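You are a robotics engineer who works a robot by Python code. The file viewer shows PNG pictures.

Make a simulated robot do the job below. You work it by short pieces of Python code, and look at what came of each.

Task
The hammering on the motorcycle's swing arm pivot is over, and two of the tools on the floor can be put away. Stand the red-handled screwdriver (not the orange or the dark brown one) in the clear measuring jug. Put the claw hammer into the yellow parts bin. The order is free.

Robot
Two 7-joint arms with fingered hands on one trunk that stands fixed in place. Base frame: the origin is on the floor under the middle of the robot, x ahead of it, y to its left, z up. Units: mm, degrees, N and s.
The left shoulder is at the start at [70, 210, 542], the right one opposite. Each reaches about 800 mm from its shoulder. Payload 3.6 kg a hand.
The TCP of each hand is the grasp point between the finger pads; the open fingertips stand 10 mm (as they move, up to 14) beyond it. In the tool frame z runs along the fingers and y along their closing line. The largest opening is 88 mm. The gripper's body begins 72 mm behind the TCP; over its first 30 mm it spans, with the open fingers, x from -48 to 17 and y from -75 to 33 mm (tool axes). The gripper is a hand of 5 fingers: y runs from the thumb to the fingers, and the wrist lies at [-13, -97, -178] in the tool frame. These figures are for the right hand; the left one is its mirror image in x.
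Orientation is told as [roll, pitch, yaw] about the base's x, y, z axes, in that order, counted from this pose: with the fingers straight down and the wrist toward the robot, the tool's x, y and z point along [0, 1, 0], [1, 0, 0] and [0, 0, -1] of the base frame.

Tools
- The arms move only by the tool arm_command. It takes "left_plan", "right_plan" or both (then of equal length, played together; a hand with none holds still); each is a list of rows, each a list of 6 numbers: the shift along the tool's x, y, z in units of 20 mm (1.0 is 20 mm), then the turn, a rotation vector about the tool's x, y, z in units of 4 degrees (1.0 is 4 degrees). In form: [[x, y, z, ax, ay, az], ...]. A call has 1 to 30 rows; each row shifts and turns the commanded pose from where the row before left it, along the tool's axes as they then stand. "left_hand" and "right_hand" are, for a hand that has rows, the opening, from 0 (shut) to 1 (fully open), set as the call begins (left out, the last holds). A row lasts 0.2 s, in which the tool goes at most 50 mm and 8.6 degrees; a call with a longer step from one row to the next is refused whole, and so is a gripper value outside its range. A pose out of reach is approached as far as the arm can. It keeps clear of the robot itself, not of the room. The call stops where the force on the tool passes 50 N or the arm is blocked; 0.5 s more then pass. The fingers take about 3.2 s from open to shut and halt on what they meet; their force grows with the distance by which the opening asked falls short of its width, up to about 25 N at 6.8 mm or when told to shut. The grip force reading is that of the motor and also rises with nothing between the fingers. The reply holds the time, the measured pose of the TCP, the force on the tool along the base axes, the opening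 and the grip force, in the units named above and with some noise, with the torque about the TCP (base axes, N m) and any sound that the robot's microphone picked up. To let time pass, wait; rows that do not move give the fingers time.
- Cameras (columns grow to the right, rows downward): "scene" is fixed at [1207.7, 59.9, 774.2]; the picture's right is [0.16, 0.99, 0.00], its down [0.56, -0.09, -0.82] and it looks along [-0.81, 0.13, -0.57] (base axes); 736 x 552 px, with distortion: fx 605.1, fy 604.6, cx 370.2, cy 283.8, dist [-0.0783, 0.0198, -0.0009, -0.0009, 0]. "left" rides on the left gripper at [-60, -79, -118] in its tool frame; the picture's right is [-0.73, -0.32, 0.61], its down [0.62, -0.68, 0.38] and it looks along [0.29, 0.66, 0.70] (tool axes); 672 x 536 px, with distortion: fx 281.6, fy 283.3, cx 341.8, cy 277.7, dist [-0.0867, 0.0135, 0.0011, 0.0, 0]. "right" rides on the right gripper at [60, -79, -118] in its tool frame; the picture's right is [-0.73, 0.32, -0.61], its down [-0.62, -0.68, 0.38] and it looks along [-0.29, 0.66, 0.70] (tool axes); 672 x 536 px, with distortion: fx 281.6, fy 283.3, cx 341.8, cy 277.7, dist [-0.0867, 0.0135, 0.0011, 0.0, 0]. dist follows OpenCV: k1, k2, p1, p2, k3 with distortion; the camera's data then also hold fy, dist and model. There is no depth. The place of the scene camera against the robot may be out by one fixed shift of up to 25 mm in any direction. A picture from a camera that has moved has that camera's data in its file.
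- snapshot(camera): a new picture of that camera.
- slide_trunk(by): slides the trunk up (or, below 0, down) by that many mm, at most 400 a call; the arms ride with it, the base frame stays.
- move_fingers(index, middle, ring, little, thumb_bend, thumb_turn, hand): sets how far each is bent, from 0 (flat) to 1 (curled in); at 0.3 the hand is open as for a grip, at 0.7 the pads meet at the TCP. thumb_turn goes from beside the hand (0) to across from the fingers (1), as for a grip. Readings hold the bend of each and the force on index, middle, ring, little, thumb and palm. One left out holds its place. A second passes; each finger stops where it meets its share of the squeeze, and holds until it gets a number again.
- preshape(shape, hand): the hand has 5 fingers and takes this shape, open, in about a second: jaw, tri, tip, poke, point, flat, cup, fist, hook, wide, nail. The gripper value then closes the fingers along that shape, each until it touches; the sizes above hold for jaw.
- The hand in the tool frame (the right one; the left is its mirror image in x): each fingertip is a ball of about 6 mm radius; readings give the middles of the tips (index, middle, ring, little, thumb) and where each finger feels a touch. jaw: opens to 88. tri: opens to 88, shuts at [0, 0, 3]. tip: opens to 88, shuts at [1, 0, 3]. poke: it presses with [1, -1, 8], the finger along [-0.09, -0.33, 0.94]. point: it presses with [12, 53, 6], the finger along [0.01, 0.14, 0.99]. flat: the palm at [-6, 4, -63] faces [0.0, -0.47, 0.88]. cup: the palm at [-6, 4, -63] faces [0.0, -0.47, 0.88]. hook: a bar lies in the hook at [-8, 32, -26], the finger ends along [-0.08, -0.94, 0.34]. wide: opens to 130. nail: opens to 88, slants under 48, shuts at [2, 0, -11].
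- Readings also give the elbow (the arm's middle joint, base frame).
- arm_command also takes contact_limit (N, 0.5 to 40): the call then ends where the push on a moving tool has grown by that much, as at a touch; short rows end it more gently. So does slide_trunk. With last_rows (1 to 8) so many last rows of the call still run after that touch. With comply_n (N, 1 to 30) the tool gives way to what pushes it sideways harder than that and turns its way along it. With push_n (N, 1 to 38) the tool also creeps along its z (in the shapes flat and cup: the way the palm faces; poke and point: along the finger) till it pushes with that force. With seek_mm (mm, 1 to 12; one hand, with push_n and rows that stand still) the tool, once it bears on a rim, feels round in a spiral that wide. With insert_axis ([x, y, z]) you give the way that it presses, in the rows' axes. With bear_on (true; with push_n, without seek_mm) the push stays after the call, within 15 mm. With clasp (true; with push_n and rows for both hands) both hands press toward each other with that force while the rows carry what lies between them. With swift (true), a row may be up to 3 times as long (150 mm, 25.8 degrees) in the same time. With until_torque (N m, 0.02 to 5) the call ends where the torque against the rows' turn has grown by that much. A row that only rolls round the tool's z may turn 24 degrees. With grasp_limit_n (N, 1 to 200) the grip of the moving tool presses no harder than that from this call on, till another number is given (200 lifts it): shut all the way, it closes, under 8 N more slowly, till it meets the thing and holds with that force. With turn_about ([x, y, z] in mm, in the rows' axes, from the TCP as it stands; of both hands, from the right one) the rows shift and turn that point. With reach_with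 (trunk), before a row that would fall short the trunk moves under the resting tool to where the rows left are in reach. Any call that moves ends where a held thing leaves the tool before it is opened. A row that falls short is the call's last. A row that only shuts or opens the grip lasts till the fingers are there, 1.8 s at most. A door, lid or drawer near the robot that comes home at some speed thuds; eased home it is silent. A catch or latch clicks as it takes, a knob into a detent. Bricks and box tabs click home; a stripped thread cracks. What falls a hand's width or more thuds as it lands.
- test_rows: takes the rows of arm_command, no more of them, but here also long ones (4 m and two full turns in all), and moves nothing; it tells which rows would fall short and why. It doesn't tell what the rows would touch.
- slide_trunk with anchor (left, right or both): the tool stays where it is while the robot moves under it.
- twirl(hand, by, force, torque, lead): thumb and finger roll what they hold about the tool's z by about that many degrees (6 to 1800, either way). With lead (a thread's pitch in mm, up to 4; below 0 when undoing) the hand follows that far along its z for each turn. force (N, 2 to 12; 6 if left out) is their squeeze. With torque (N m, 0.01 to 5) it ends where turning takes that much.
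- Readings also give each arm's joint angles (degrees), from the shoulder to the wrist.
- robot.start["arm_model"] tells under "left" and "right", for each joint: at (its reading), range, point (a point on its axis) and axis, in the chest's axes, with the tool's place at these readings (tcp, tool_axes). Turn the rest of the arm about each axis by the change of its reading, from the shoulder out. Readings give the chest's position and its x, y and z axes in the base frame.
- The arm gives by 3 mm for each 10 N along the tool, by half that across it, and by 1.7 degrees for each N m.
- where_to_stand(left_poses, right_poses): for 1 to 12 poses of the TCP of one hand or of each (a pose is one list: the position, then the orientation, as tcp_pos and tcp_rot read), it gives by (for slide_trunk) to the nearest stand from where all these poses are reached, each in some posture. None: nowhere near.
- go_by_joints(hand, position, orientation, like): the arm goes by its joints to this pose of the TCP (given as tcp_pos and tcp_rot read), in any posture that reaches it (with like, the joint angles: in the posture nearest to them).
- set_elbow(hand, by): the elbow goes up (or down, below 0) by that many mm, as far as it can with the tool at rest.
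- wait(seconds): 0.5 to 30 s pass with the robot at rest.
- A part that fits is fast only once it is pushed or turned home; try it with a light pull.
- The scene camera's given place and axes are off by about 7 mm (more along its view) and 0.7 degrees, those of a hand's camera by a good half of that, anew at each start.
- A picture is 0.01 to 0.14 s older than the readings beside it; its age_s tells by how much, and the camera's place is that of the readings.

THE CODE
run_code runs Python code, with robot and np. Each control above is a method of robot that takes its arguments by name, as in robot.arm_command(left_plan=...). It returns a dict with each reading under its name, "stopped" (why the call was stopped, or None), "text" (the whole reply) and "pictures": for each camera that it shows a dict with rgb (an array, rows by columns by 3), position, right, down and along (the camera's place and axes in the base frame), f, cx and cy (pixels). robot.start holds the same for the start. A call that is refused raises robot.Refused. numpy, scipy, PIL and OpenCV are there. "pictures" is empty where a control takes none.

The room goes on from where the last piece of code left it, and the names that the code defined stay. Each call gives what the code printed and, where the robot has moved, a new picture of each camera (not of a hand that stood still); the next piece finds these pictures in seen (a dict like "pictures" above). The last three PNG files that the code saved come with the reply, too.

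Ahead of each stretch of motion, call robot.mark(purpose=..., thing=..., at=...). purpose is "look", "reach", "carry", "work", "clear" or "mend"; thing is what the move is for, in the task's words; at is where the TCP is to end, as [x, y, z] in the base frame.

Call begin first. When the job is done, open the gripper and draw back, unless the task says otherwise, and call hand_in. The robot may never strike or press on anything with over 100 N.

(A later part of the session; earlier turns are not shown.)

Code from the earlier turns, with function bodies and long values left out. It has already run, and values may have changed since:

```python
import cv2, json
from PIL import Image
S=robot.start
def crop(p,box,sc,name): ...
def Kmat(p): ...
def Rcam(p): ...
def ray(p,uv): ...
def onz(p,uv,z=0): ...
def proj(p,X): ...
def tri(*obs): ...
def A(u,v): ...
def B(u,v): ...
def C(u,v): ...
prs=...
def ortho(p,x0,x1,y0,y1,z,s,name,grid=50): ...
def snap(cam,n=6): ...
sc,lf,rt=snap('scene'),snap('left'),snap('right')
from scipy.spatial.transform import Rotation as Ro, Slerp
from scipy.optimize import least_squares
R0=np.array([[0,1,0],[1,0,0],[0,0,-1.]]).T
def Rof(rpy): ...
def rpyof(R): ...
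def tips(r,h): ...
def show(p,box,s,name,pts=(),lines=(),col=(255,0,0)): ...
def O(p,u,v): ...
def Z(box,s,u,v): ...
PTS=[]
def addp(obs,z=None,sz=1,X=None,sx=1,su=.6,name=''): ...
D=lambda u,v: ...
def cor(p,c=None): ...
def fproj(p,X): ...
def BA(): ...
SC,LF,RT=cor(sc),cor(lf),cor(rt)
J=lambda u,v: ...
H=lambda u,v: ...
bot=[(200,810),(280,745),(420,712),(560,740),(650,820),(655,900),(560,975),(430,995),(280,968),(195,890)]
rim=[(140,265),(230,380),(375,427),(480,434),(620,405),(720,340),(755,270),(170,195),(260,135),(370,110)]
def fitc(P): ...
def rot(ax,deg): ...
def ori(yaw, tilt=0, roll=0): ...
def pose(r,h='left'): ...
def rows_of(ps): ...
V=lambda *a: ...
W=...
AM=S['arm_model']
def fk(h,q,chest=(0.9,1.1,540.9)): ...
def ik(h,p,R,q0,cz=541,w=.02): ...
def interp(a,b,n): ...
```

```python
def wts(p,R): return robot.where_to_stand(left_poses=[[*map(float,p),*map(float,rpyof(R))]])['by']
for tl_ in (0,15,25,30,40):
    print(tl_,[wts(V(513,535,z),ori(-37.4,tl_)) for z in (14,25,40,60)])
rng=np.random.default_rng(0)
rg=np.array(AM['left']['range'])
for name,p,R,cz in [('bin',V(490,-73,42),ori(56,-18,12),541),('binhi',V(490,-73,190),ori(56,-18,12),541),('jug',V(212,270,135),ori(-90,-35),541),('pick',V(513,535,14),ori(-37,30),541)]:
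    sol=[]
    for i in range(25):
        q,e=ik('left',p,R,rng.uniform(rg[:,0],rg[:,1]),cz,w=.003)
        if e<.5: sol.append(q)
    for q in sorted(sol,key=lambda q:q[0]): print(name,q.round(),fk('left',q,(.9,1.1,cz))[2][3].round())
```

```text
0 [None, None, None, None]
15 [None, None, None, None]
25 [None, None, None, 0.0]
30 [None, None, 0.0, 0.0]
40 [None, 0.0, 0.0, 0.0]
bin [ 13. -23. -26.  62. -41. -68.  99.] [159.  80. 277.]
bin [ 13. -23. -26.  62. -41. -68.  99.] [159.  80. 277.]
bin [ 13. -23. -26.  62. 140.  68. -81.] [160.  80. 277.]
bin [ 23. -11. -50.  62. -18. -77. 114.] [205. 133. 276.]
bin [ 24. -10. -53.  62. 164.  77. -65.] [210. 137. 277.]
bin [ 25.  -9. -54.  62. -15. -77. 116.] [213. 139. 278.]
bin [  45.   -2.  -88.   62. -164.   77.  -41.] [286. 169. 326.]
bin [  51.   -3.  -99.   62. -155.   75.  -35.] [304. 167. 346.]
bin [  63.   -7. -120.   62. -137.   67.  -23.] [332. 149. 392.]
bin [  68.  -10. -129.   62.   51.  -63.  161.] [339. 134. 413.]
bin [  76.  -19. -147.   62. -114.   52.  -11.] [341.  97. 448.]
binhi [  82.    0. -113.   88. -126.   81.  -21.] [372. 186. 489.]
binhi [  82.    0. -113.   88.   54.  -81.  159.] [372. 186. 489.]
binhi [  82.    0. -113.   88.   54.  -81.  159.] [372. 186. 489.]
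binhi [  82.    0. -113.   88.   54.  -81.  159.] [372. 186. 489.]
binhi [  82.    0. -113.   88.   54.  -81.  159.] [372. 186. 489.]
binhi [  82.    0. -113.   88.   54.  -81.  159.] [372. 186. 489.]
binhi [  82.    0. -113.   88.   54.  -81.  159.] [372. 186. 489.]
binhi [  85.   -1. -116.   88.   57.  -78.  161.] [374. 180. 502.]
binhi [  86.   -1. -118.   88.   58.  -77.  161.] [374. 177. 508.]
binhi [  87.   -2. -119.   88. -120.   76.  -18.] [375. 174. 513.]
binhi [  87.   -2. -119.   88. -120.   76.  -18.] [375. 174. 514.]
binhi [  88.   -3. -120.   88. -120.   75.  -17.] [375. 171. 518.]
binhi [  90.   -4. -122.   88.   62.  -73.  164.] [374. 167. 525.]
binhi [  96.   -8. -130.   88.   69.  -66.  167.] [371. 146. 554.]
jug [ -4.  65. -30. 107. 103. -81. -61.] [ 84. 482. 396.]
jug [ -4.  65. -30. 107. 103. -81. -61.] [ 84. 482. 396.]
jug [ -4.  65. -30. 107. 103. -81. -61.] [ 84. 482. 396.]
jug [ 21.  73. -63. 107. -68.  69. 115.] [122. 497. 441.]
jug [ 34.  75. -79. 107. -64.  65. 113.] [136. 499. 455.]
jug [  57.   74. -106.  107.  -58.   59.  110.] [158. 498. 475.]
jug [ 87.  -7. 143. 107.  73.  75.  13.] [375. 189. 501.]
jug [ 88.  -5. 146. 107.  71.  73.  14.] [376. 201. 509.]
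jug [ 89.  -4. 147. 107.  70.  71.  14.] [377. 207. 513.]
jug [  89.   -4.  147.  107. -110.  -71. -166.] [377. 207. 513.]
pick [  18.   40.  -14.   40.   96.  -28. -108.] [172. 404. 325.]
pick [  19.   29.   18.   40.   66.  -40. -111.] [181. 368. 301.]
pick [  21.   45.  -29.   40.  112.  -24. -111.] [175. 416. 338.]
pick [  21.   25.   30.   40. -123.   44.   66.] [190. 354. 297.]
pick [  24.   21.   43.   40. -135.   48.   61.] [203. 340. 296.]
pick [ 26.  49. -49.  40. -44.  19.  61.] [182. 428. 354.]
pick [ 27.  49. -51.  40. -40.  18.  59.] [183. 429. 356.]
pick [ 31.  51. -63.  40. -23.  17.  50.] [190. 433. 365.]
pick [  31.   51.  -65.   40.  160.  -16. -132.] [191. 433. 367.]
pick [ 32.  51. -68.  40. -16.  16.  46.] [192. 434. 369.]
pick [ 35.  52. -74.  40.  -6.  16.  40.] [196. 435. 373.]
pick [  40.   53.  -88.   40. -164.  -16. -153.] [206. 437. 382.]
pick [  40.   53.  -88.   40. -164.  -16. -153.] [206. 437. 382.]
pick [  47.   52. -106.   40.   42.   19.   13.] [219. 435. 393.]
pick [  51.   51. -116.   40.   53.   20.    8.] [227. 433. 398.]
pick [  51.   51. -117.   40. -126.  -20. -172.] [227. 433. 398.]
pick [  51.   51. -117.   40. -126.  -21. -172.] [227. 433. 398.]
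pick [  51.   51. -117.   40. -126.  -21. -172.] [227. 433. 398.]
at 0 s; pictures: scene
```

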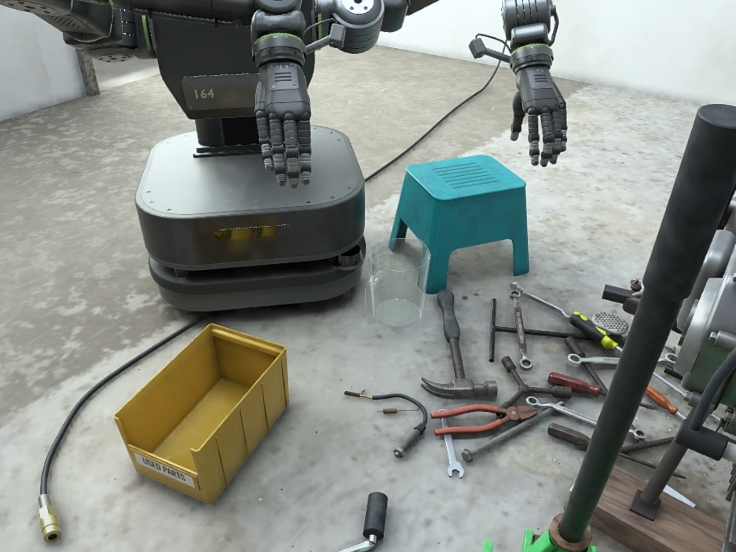

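```python
robot.mark(purpose='reach',thing='red-handled screwdriver',at=[513,535,14])
r=robot.slide_trunk(by=-45)
r=robot.preshape(shape='tri',hand='left');print(r['text'])
t=robot.test_rows(right_plan=rows_of([pose(r,'right'),(V(420,-370,405),ori(20))]),left_plan=rows_of([pose(r),(V(495,512,85),ori(-37.4,28))]));print(t['text'])
```

```text
t: 2.0
left_tcp_pos: [363.7, 436.6, 354.8]
left_tcp_rot: [-0.1, 0.0, -0.1]
left_force: [0.0, -0.6, -0.8]
left_ft_torque: [0.0, 0.0, 0.0]
left_gripper_width: 86.0
left_gripper_force: 0.1
left_shape: tri
left_bend: [0.31, 0.3, 0.92, 0.92, 0.3, 0.97]
left_finger forces: [0.0, 0.0, 0.0, 0.1, 0.1, 0.1]
left_fingertips: [[-7.5, 48.7, 2.5], [7.5, 50.0, 3.1], [21.0, -5.7, -41.7], [31.0, -7.3, -46.2], [0.3, -49.7, 0.8]]
left_joint angles: [45.5, 120.8, -53.4, 128.9, 91.8, -38.6, 20.7]
left_elbow: [-15.4, 485.1, 608.0]
right_tcp_pos: [483.5, 76.8, 405.1]
right_tcp_rot: [-0.1, 0.1, 0.2]
right_force: [-0.8, -0.2, -0.5]
right_ft_torque: [0.01, -0.01, -0.03]
right_gripper_width: 87.5
right_gripper_force: 0.0
right_shape: jaw
right_bend: [0.3, 0.3, 0.3, 0.3, 0.3, 0.97]
right_finger forces: [0.0, 0.0, 0.1, 0.1, 0.0, 0.1]
right_fingertips: [[5.3, 49.0, 1.6], [-8.7, 49.9, 3.0], [-23.7, 49.9, -0.2], [-35.7, 47.7, -15.8], [0.0, -49.3, 0.9]]
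right_joint angles: [115.2, 7.8, -100.1, 100.4, -103.8, 80.8, -85.3]
right_elbow: [349.8, -223.2, 624.5]
trunk travel left (down, up): [-33.0, 907.0]
chest position: [0.8, 0.3, 497.0]
chest axes: [[1.0, 0.0, -0.0018], [0.0, 1.0, -0.0017], [0.0018, 0.0017, 1.0]]
every row is in reach
left fingertips at the last pose, as now bent (base frame): [[530.0, 478.0, 81.0], [539.0, 488.0, 86.0], [489.0, 515.0, 133.0], [492.0, 520.0, 142.0], [455.0, 543.0, 85.0]]
right fingertips at the last pose, as now bent (base frame): [[463.0, -348.0, 402.0], [469.0, -361.0, 401.0], [473.0, -374.0, 404.0], [476.0, -387.0, 420.0], [372.0, -386.0, 403.0]]
at 2 s; pictures: scene, right, left
```

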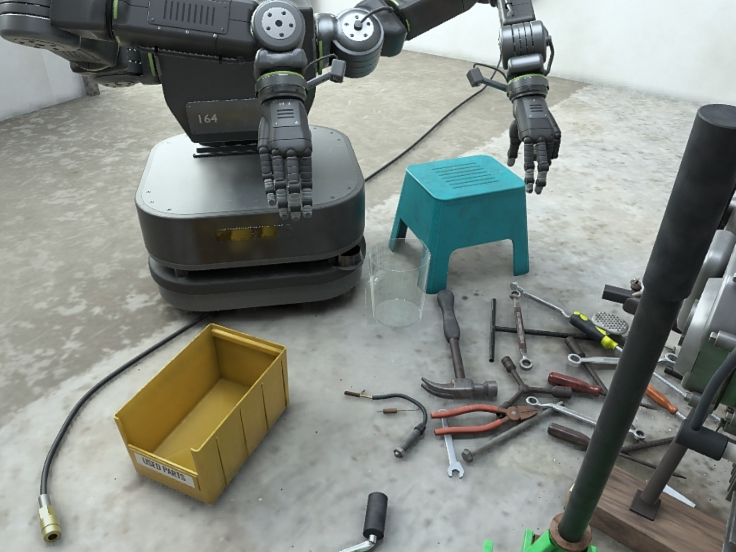

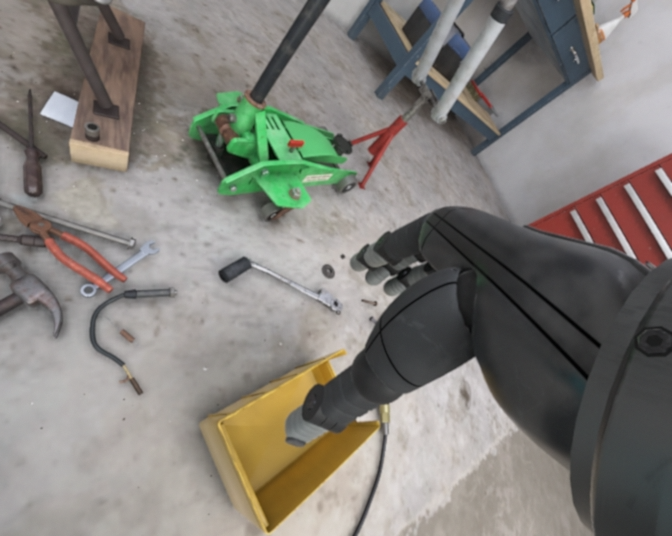

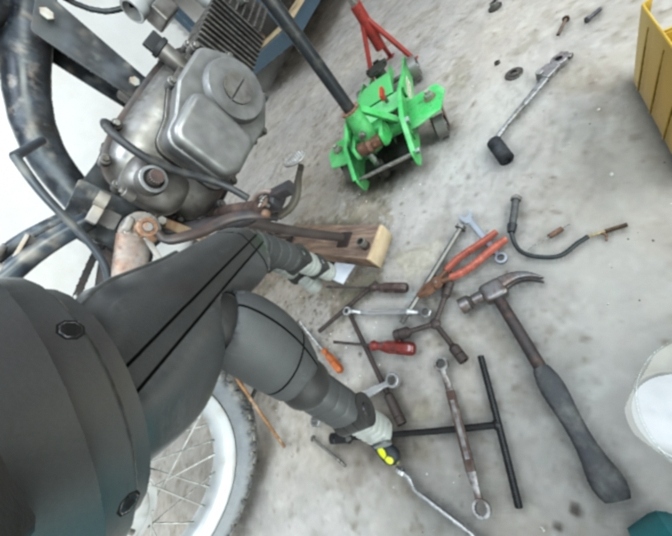

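```python
from scipy.interpolate import PchipInterpolator
from scipy.spatial.transform import RotationSpline
def path(wps,n=None,vmax=36,wmax=7,ease=.25):
    P=np.array([w[0] for w in wps],float);Rs=Ro.from_matrix([w[1] for w in wps])
    d=[max(np.linalg.norm(P[i+1]-P[i])/vmax,np.degrees((Rs[i].inv()*Rs[i+1]).magnitude())/wmax,1e-3) for i in range(len(P)-1)]
    T=np.r_[0,np.cumsum(d)];fp=PchipInterpolator(T,P)
    rv=np.array([(Rs[len(P)//2].inv()*x).as_rotvec() for x in Rs]);fr=PchipInterpolator(T,rv)
    f=lambda t:(fp(t),Rs[len(P)//2]*Ro.from_rotvec(fr(t)))
    tt=np.linspace(0,T[-1],400);pp,rr=f(tt)
    ds=np.maximum(np.linalg.norm(np.diff(pp,axis=0),axis=1)/vmax,np.degrees((rr[:-1].inv()*rr[1:]).magnitude())/wmax)+1e-9;L=np.r_[0,np.cumsum(ds)]
    if n is None: n=int(np.ceil(L[-1]/(1-ease)))
    u=(np.arange(n)+.5)/n;v=np.minimum(1,np.minimum(u,1-u)/max(ease,1e-6));s=np.r_[0,np.cumsum(v)]/v.sum()
    pp,rr=f(np.interp(s*L[-1],L,tt));return list(zip(pp,rr.as_matrix()))
def rep(r,h='left'):
    print('t',r['t'],'stopped',r['stopped'])
    for k in ['tcp_pos','tcp_rot','force','ft_torque','gripper_width','gripper_force','finger forces','fingertips','joint angles','elbow']: print(' ',k,r.get(h+'_'+k))
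    for k in r:
        if k not in S: print('  *',k,r[k])
    print('  chest',r['chest position'])
def snapc(cam,n=5):
    p=snap(cam,n);p['cam']=cam;return p
lf1=snapc('left')
pl=path([pose(r),(V(470,500,170),ori(-33,21)),(V(508,528,72),ori(-37.4,25))],n=16)
pr=path([pose(r,'right'),(V(420,-370,405),ori(20))],n=16)
L,Rr=rows_of(pl),rows_of(pr)
t=robot.test_rows(left_plan=L,right_plan=Rr);print(t['text'])
if t['text'].startswith('every'):
    r=robot.arm_command(left_plan=L,right_plan=Rr,left_hand=.46,);rep(r);rep(r,'right')
    lf2=snapc('left');sc2=snapc('scene');rt2=snapc('right')
    ortho(cor(lf2),420,640,420,680,13,4.5,'a.png',grid=20)
```

```text
every row is in reach
left fingertips at the last pose, as now bent (base frame): [[543.0, 494.0, 68.0], [552.0, 504.0, 73.0], [503.0, 532.0, 120.0], [507.0, 539.0, 129.0], [468.0, 559.0, 72.0]]
right fingertips at the last pose, as now bent (base frame): [[463.0, -348.0, 402.0], [469.0, -361.0, 401.0], [473.0, -374.0, 404.0], [476.0, -387.0, 420.0], [371.0, -386.0, 403.0]]
t 6.4 stopped None
  tcp_pos [507.9, 527.2, 73.7]
  tcp_rot [24.9, 0.1, -37.0]
  force [-0.9, -0.4, 0.5]
  ft_torque [0.02, 0.02, 0.02]
  gripper_width 40.4
  gripper_force 0.0
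  finger forces [0.1, 0.0, 0.0, 0.0, 0.1, 0.0]
  fingertips [[-7.0, 26.8, 2.6], [6.4, 25.4, 2.2], [21.2, -6.1, -46.7], [30.5, -7.6, -51.9], [0.7, -26.6, 1.8]]
  joint angles [28.3, 69.9, -56.4, 69.8, 106.9, -18.4, -71.0]
  elbow [148.4, 494.1, 392.5]
  * left joints allow a turn about the tool's z of [120.0, 0.0]
  * right joints allow a turn about the tool's z of [30.0, 0.0]
  chest [1.4, -0.2, 496.2]
t 6.4 stopped None
  tcp_pos [419.9, -369.5, 400.9]
  tcp_rot [0.1, -0.4, 19.7]
  force [0.2, -0.4, 0.0]
  ft_torque [-0.01, -0.02, 0.04]
  gripper_width 87.5
  gripper_force 0.1
  finger forces [0.1, 0.0, 0.1, 0.0, 0.0, 0.0]
  fingertips [[5.3, 49.0, 1.6], [-8.7, 49.9, 3.0], [-23.7, 49.9, -0.2], [-35.7, 47.7, -15.8], [0.0, -49.3, 0.9]]
  joint angles [131.4, 96.0, -112.1, 121.9, -88.2, 71.2, -171.8]
  elbow [74.1, -518.8, 485.5]
  * left joints allow a turn about the tool's z of [120.0, 0.0]
  * right joints allow a turn about the tool's z of [30.0, 0.0]
  chest [1.4, -0.2, 496.2]
at 6 s; pictures: scene, right, left, a.png
```

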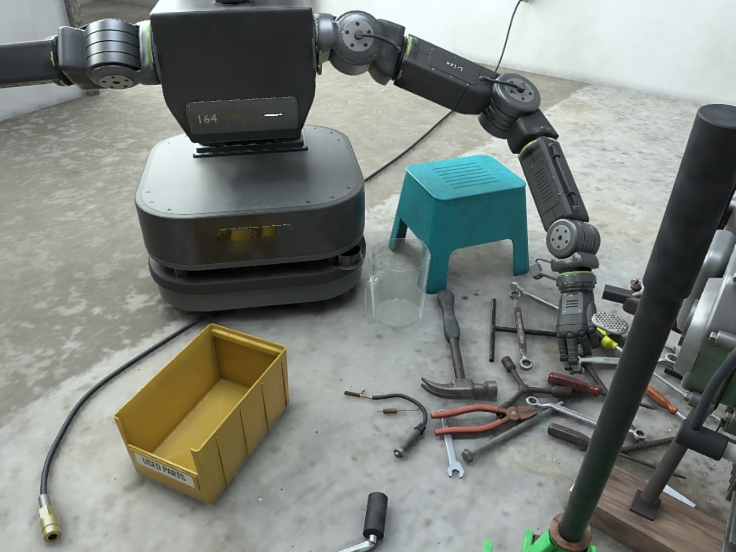

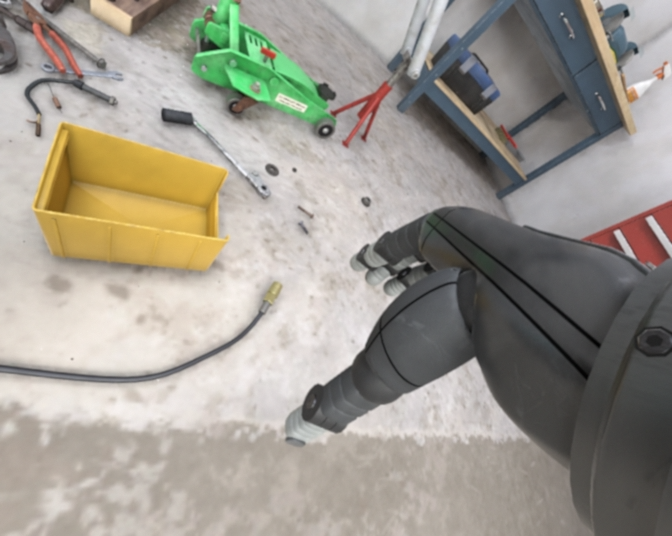

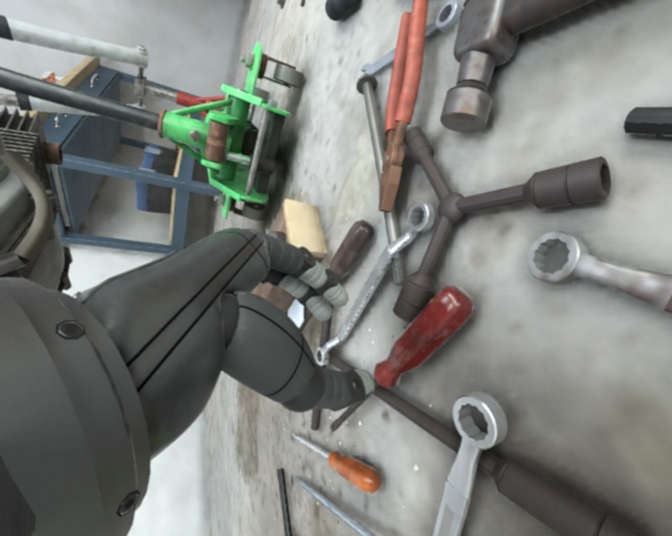

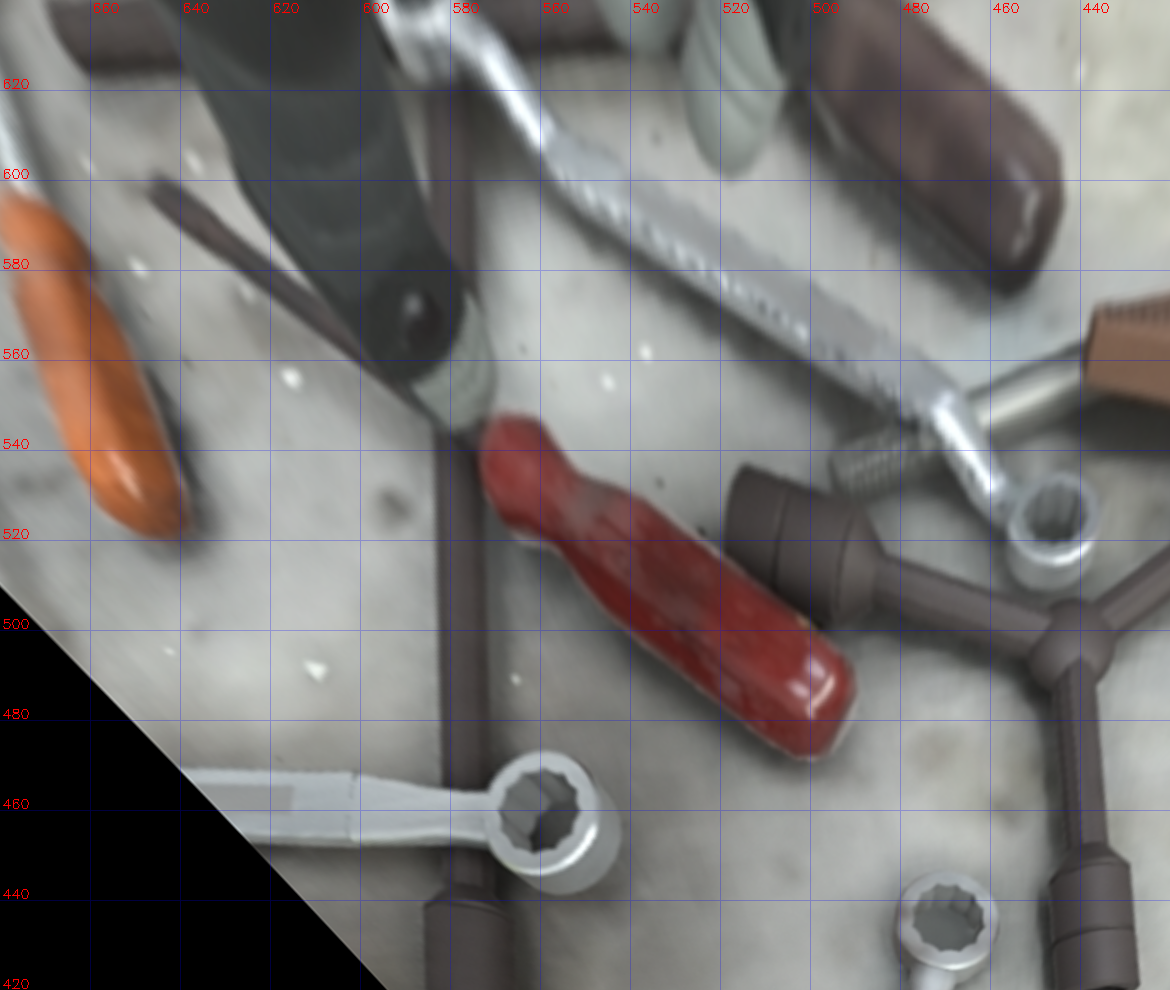

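```python
L2=cor(lf2)
def OO(p,u,v,z=13): return tuple(proj(p,[640-v/4.5,680-u/4.5,z])[0])
for a,b,z in [((310,653),(316,670),1),((288,342),(291,378),1),((393,477),(394,505),0),((618,348),(608,382),1),((662,311),(646,352),1)]:
    addp([(lf,OO(LF,*a)),(lf2,OO(L2,*b))],z,.7,name='n')
for k,b in [('ring1',(947,918)),('ring3',(540,813)),('ring4',(1054,514)),('Ycenter',(1068,645)),('redtip',(155,187))]:
    [P for P in PTS if P['name']==k][0]['obs'].append((lf2,OO(L2,*b)))
for k,b in [('binBL',(62.5,122.5)),('binBR',(33.5,208.5)),('binFR',(227.5,238.5)),('binFL',(227.5,168.5))]:
    [P for P in PTS if P['name']==k][0]['obs'].append((rt2,b))
BA()
crop(lf2,(310,230,500,440),5.5,'a.png')
crop(sc2,(520,240,640,420),6,'b.png')
crop(rt2,(20,100,250,290),5,'c.png')
```

```text
scene [-9.18, 8.48, 12.5, 0.46, -0.03, 0.15]
left [4.02, -7.57, -3.53, 0.1, 0.35, 0.56]
right [-1.96, 2.41, 6.69, 0.03, 0.05, 0.03]
 [645.5 -18.6   0.9] [0.3, 0.2, 0.1]
 [414.8 128.3   1. ] [0.1, 0.1, 0.1]
 [434.7 143.3   0.7] [0.1, 0.5, 1.1]
 [363.7 200.5   0.3] [0.5, 0.3]
 [380.9 229.5   0.3] [0.4, 0.3, 0.0]
 [416.6 188.9   0.1] [0.4, 0.6, 1.8]
 [530.2  76.4   0.8] [0.3, 0.2]
 [507.  200.4   4.3] [0.3, 0.2, 0.3]
 [529.9 286.4   3.5] [0.2, 0.1]
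 [686.7 393.9   0.1] [0.9, 0.5, 1.7]
 [796.8 351.5  -0.1] [0.8, 0.7]
 [878.4 -34.9   1.5] [0.3, 0.3]
 [806.1 -89.   10.7] [0.2, 0.3]
 [714.8 570.1   2.4] [0.8, 0.4]
 [734.9 526.9   2.9] [1.4, 0.5]
 [209.4 420.4  -0. ] [0.2, 0.3]
 [201.1 447.9  -0. ] [0.1, 0.2]
Ycenter [499.8 440.5   9.6] [0.2, 0.7, 0.1]
ring1 [437.2 468.    9.4] [0.2, 0.7, 0.1]
ring2 [248.4 515.   26.3] [0.2, 0.1]
Tend1 [414.  410.1   4.7] [0.1, 0.1]
Tend2 [233.3 476.    7.3] [0.0, 0.0]
redtip [591.6 641.   18. ] [0.4, 0.9, 0.1]
ring3 [453.5 554.3  22.1] [0.3, 0.3, 0.2]
ring4 [529.2 444.   10.4] [0.2, 0.4, 0.1]
ring5 [635.6 585.5  16.1] [0.2, 0.3]
plier [559.1 397.8  19.3] [0.6, 0.7]
binBL [457.   37.8 123.8] [1.7, 0.4, 0.8]
binBR [376.6 -83.  125.1] [0.3, 0.2, 0.2]
binFR [ 568.7 -208.2  126.1] [0.8, 0.4, 0.6]
binFL [649.  -88.3 124.9] [0.2, 1.1, 0.8]
 [532.9  83.2 447.6] [0.1]
 [534.2  68.7 444.9] [0.3]
 [534.1  54.7 448.9] [0.2]
 [531.3  41.  466.1] [0.2]
 [412.8 430.5 397.6] [0.1]
 [414.9 444.2 395.8] [0.1]
 [414.8 458.8 399. ] [0.2]
 [412.1 472.4 416.4] [0.3]
 [314.4 434.9 397.8] [0.2]
 [413.5 429.5 397.3] [0.1]
 [415.  444.1 396.3] [0.1]
 [415.9 458.6 399.6] [0.2]
 [314.2 435.3 397.5] [0.1]
 [532.8  83.3 448. ] [0.1]
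 [534.   68.7 447.2] [0.1]
 [534.9  55.  450.3] [0.2]
 [433.2  77.1 448.8] [0.1]
n [500.4 620.    1. ] [0.2, 0.1]
n [571.6 626.6   1. ] [0.5, 0.2]
n [541.6 602.1   0. ] [0.2, 0.1]
n [570.9 549.8   1. ] [0.1, 0.0]
n [578.7 540.5   0.9] [0.4, 0.2]
at 6 s; pictures: a.png, b.png, c.png
```

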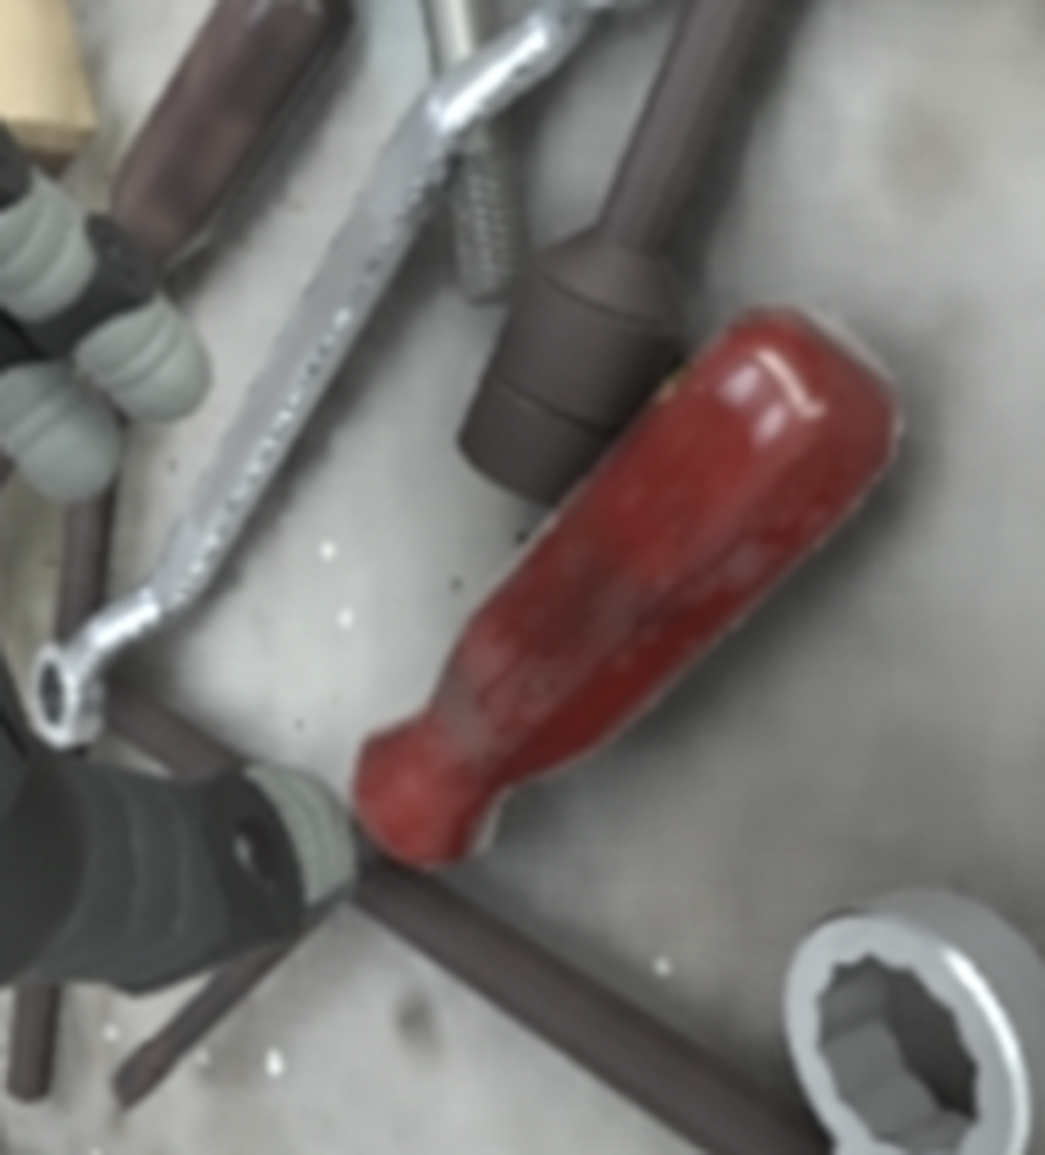

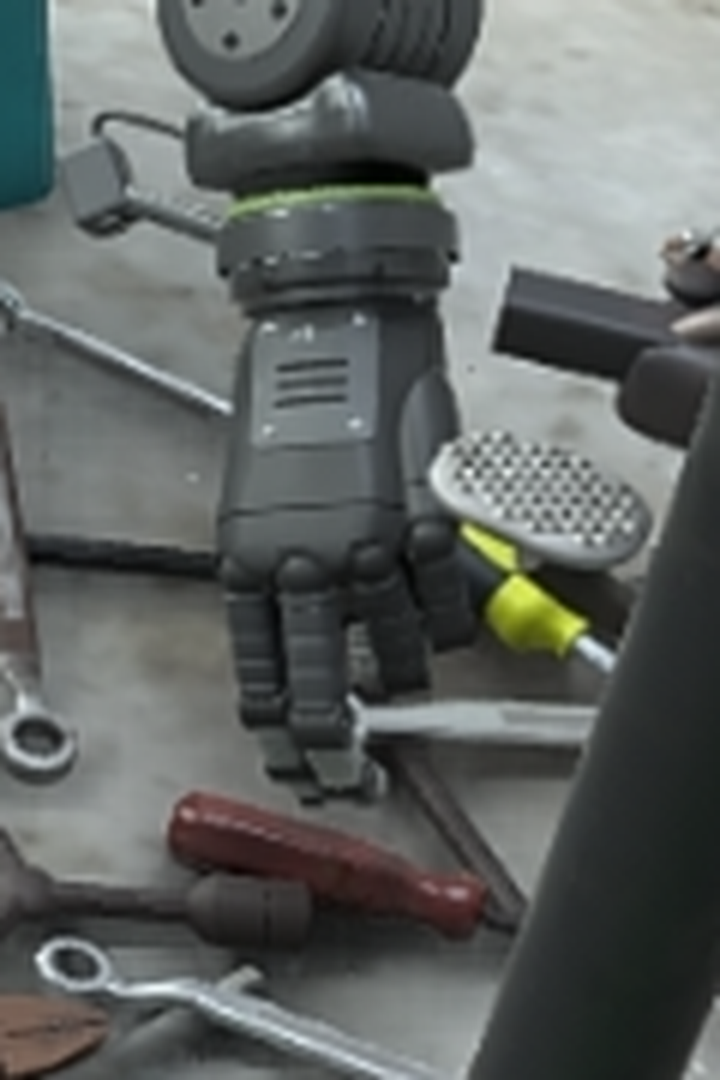

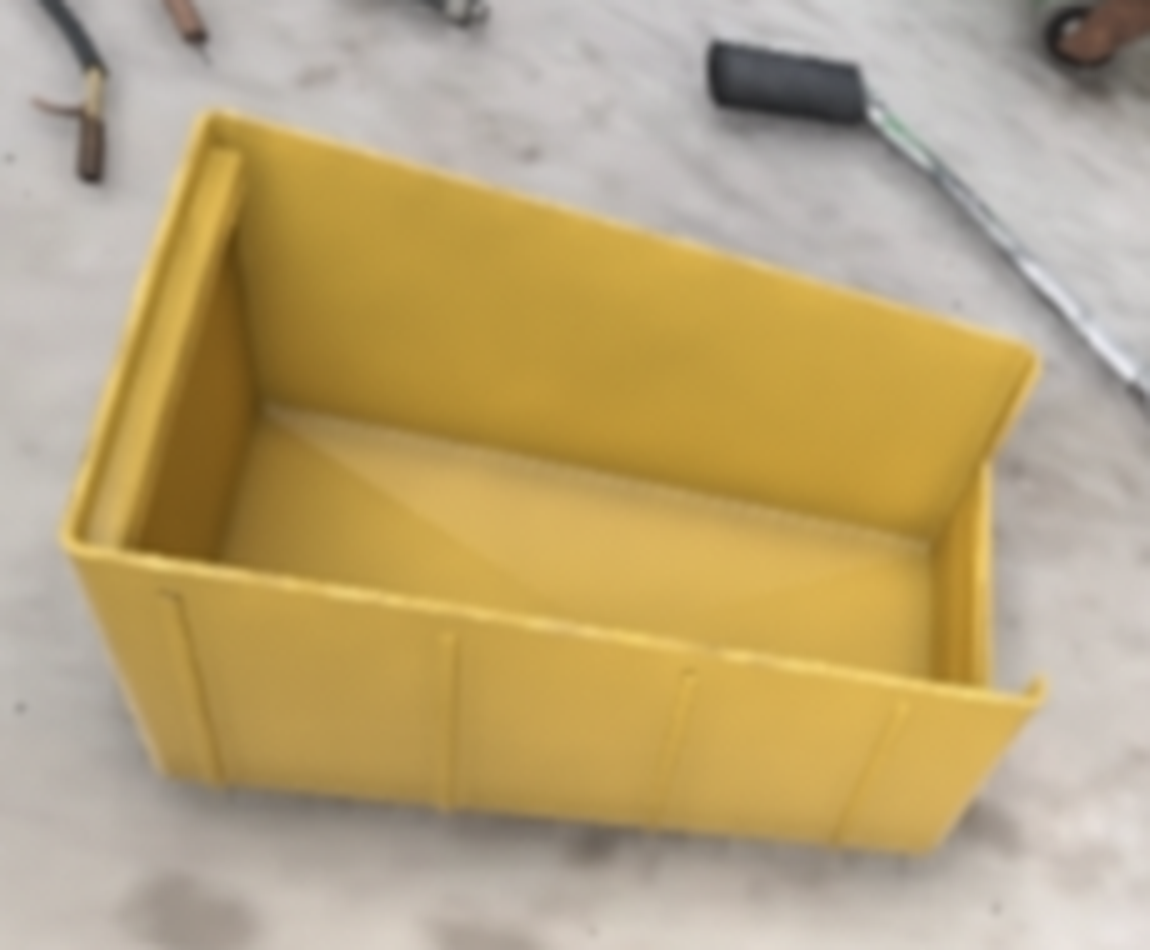

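```python
SC,LF,RT,L2=cor(sc),cor(lf),cor(rt),cor(lf2)
E=lambda u,v:Z((310,230),5.5,u,v);G=lambda u,v:Z((520,345),8,u,v)
col=tri((L2,E(426,797)),(SC,G(610,367)),(LF,B(308,481)));print('collar',col)
bt=tri((L2,E(790,410)),(SC,G(272,264)),(LF,B(414,488)));print('butt ball',bt)
tipP=V(591.6,641,18)
d=(tipP-bt[0]);d/=np.linalg.norm(d);print(d.round(3).tolist(),np.degrees(np.arctan2(d[1],d[0])),np.degrees(np.arcsin(d[2])))
butt=bt[0]-10*d;nrm=V(d[1],-d[0],0)
sn=lambda X:V((X-butt)@d,(X-butt)@nrm,X[2])
print(butt,'collar',sn(col[0]),'tip',sn(tipP))
print('socket far corner',sn(onz(L2,E(459,440),17)),'top',sn(onz(L2,E(525,495),21)),sn(onz(SC,G(415,365),20)),sn(onz(SC,G(402,337),18)),sn(onz(SC,G(398,426),5)))
print('shoulder',sn(onz(L2,E(470,625),21)),sn(onz(L2,E(590,755),9)))
print('wrench',sn(onz(L2,E(330,390),18)),sn(onz(L2,E(230,560),18)),'ring3',sn(V(453.5,554.3,22)))
a=ortho(L2,440,600,460,660,14,4,None,grid=20);b=ortho(LF,440,600,460,660,14,4,None,grid=20)
Rg=ori(np.degrees(np.arctan2(d[1],d[0]))-90,25);pg=butt+d*55.5;pg[2]=14
for im in (a,b):
    for tp in np.array(r['left_fingertips'])[[0,1,4]]:
        X=pg+Rg@tp;cv2.circle(im,(int((660-X[1])*4),int((600-X[0])*4)),26,(0,255,0),1)
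    cv2.line(im,(int((660-butt[1])*4),int((600-butt[0])*4)),(int((660-tipP[1])*4),int((600-tipP[0])*4)),(255,255,0),1)
print(pg,[sn(pg+Rg@tp) for tp in np.array(r['left_fingertips'])[[0,1,4]]])
Image.fromarray(np.hstack([a,b])).save('a.png')
show(cor(sc2),(545,340,605,400),12,'b.png',tips(r,'left'));
```

```text
collar (array([530.4, 560.7,  14.9]), [0.9, 0.5, 1.3])
butt ball (array([486.6, 500.8,  13.7]), [2.3, 0.7, 2.1])
[0.599, 0.8, 0.025] 53.168971071620035 1.4081558493032247
[480.6 492.8  13.4] collar [84.2 -0.8 14.9] tip [185.2  -0.   18. ]
socket far corner [47.4 29.2 17. ] top [39.3 13.  21. ] [46.4 23.2 20. ] [41.8 13.7 18. ] [46.2 27.1  5. ]
shoulder [57.5  7.  21. ] [ 60.5 -10.6   9. ]
wrench [63.4 53.  18. ] [100.5  50.2  18. ] ring3 [ 33.2 -58.5  22. ]
[513.9 537.2  14. ] [array([50.1, 26.8,  8.7]), array([62.2, 25.4, 14.7]), array([ 56.8, -26.6,  12.7])]
at 6 s; pictures: a.png, b.png
```

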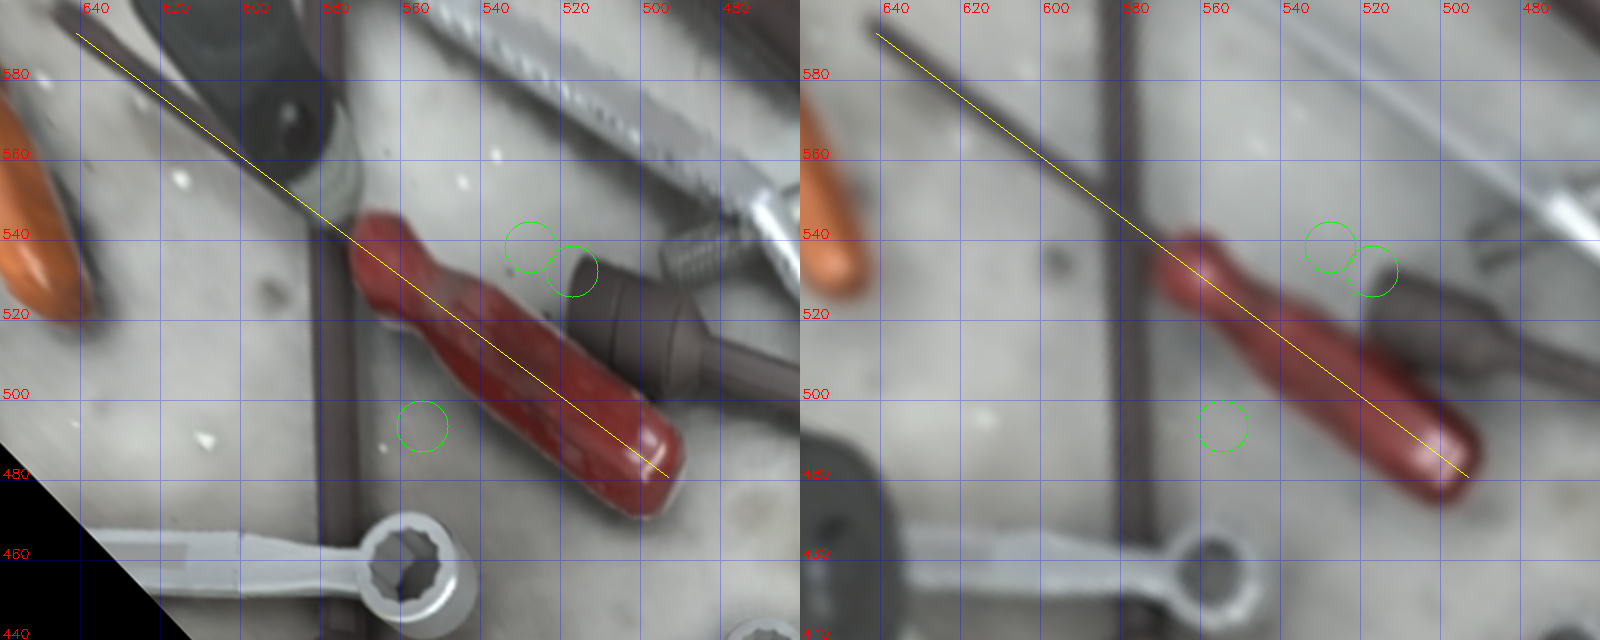

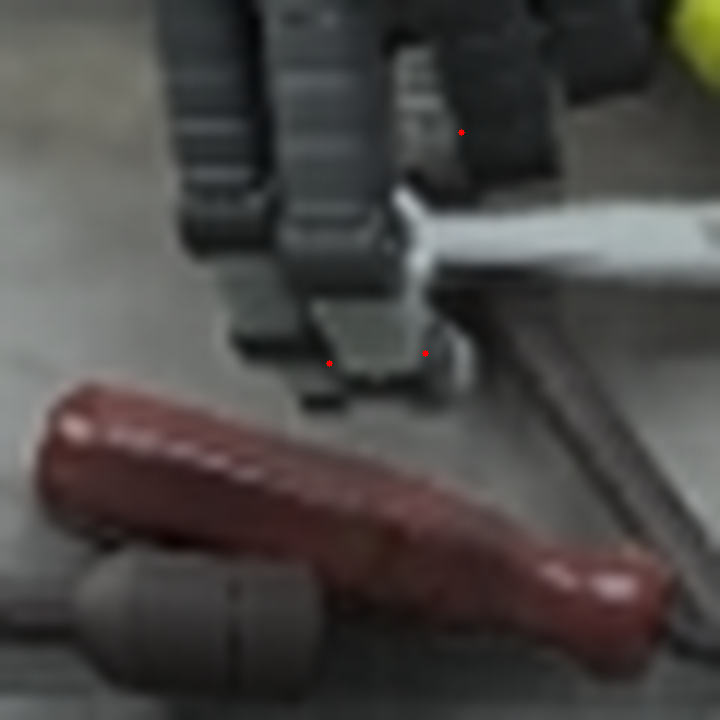

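```python
Rg=ori(-36.8,22);pg=butt+d*60.5-nrm*.5;pg[2]=11.5
robot.mark(purpose='reach',thing='red-handled screwdriver',at=pg.round().tolist())
pl=path([pose(r),(pg+[0,0,24],Rg),(pg,Rg)],n=13,ease=.1)
r=robot.arm_command(left_plan=rows_of(pl),left_hand=.39,contact_limit=4);rep(r)
print([sn(x) for x in tips(r,'left')])
lf3=snapc('left');sc3=snapc('scene')
crop(lf3,(260,200,470,460),4,'a.png');crop(sc3,(520,330,640,430),8,'b.png')
```

```text
t 9.7 stopped None
  tcp_pos [516.6, 542.6, 12.7]
  tcp_rot [22.3, -0.4, -37.1]
  force [0.2, 1.4, 2.5]
  ft_torque [-0.05, -0.05, 0.04]
  gripper_width 34.9
  gripper_force 0.0
  finger forces [3.5, 0.0, 0.1, 0.0, 0.0, 0.0]
  fingertips [[-7.7, 23.5, 3.3], [7.2, 23.1, 3.1], [21.2, -6.1, -46.7], [30.1, -6.9, -52.1], [0.4, -24.2, 2.2]]
  joint angles [27.5, 54.0, -44.0, 44.2, 117.9, -29.4, -97.5]
  elbow [178.5, 445.3, 332.4]
  * left_touch [[-9.8, 24.3, 10.0], None, None, None, None]
  * left joints allow a turn about the tool's z of [20.0, -20.0]
  chest [1.3, -0.4, 496.3]
[array([55.3, 22.5,  6.9]), array([69.1, 22.1, 12.7]), array([64.6, -7.5, 63.9]), array([71. , -8.3, 72.3]), array([ 62.7, -25.2,  10.6])]
at 10 s; pictures: scene, left, a.png, b.png
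```

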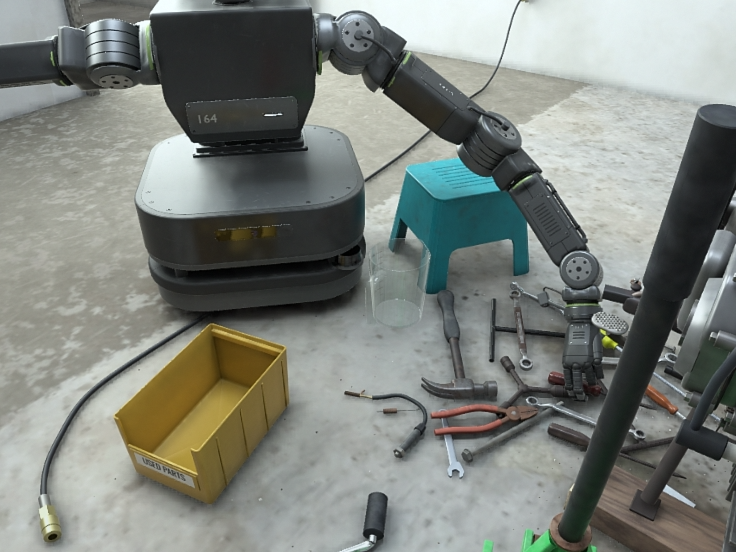

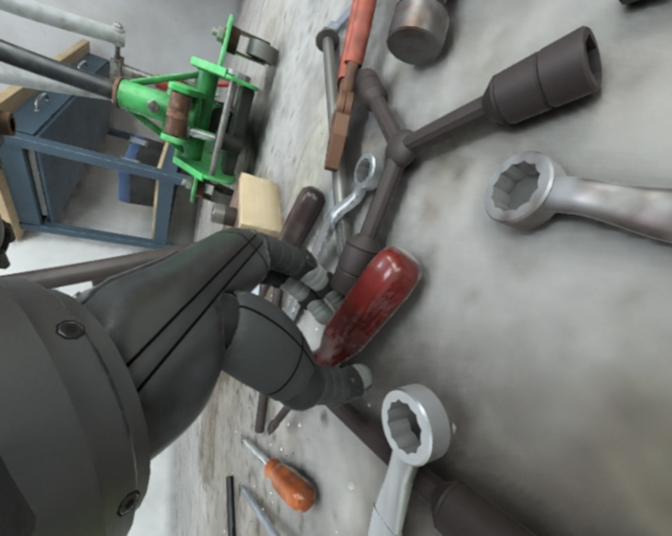

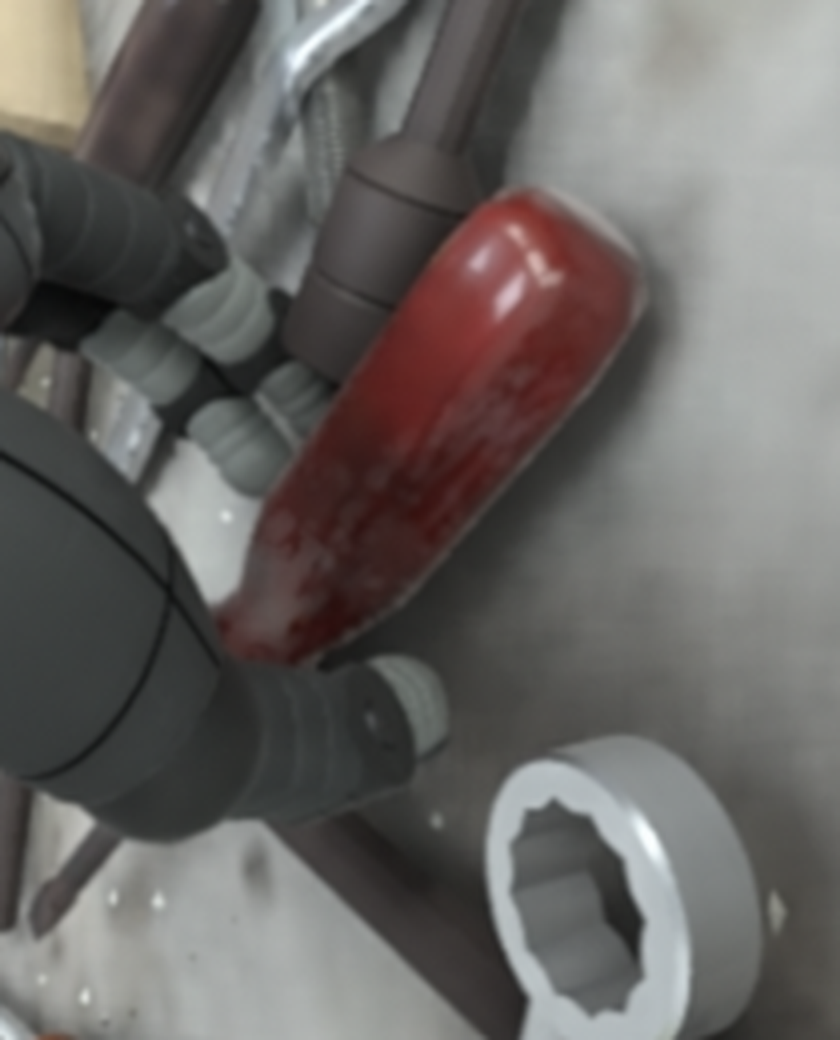

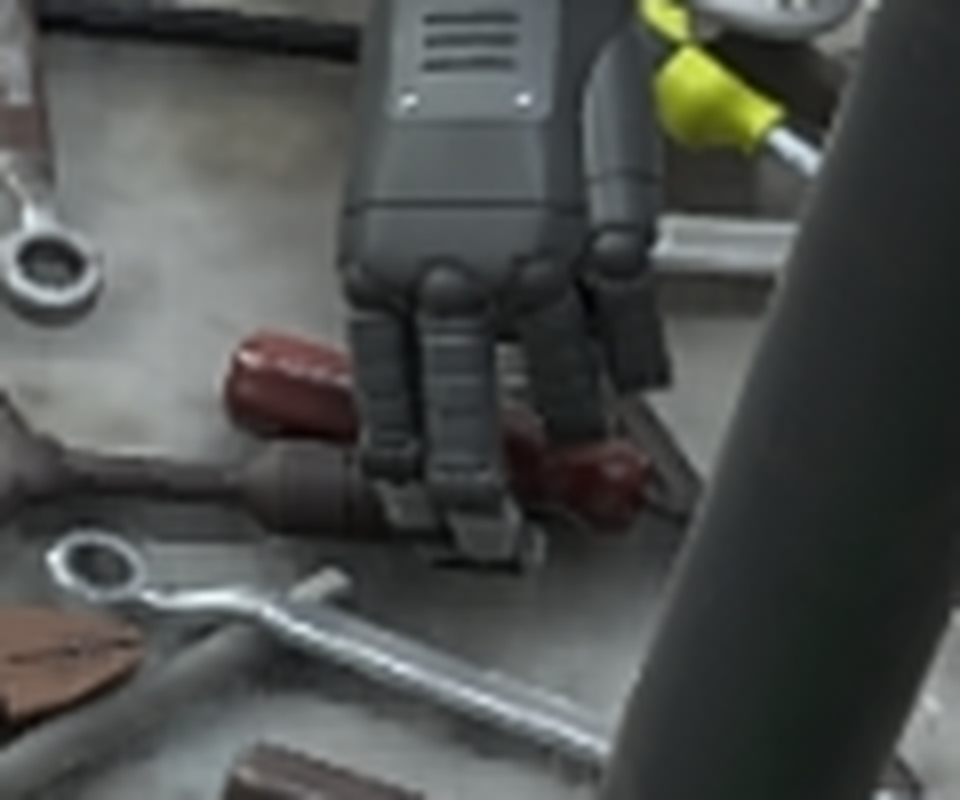

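```python
p,R=pose(r)
r=robot.arm_command(left_plan=rows_of([(p,R),(p+[0,0,.8],R)])+[[0]*6]*7,left_hand=0,grasp_limit_n=15);rep(r)
print([sn(x) for x in tips(r,'left')])
lf3=snapc('left');sc3=snapc('scene')
crop(lf3,(260,200,470,460),4,'a.png');crop(sc3,(520,330,640,430),8,'b.png')
```

```text
t 13.2 stopped None
  tcp_pos [517.3, 541.6, 13.9]
  tcp_rot [22.1, -0.2, -37.1]
  force [2.4, -0.3, 4.0]
  ft_torque [-0.05, -0.03, 0.02]
  gripper_width 13.4
  gripper_force 14.9
  finger forces [11.0, 5.9, 0.0, 0.0, 13.0, 0.1]
  fingertips [[-8.2, 8.9, 3.8], [8.0, 9.7, 1.7], [21.4, -4.9, -53.7], [31.0, -5.4, -58.8], [0.0, -19.1, 2.4]]
  joint angles [27.6, 54.2, -44.4, 44.7, 117.5, -29.4, -96.6]
  elbow [179.3, 449.2, 332.0]
  * left_mean force [2.07, -0.42, 4.03]
  * left_touch [[-8.9, 6.9, 5.0], [9.4, 6.7, 2.5], None, None, [-1.0, -15.8, 2.9]]
  * right_mean force [0.23, 0.08, -0.04]
  * left joints allow a turn about the tool's z of [20.0, -20.0]
  chest [1.2, -0.5, 496.2]
[array([54.7,  9. ,  7.3]), array([69.1,  9.8, 15.4]), array([62.1, -5. , 71.7]), array([69.3, -5.5, 80. ]), array([ 62. , -19. ,  11.6])]
at 13 s; pictures: scene, left, a.png, b.png
```

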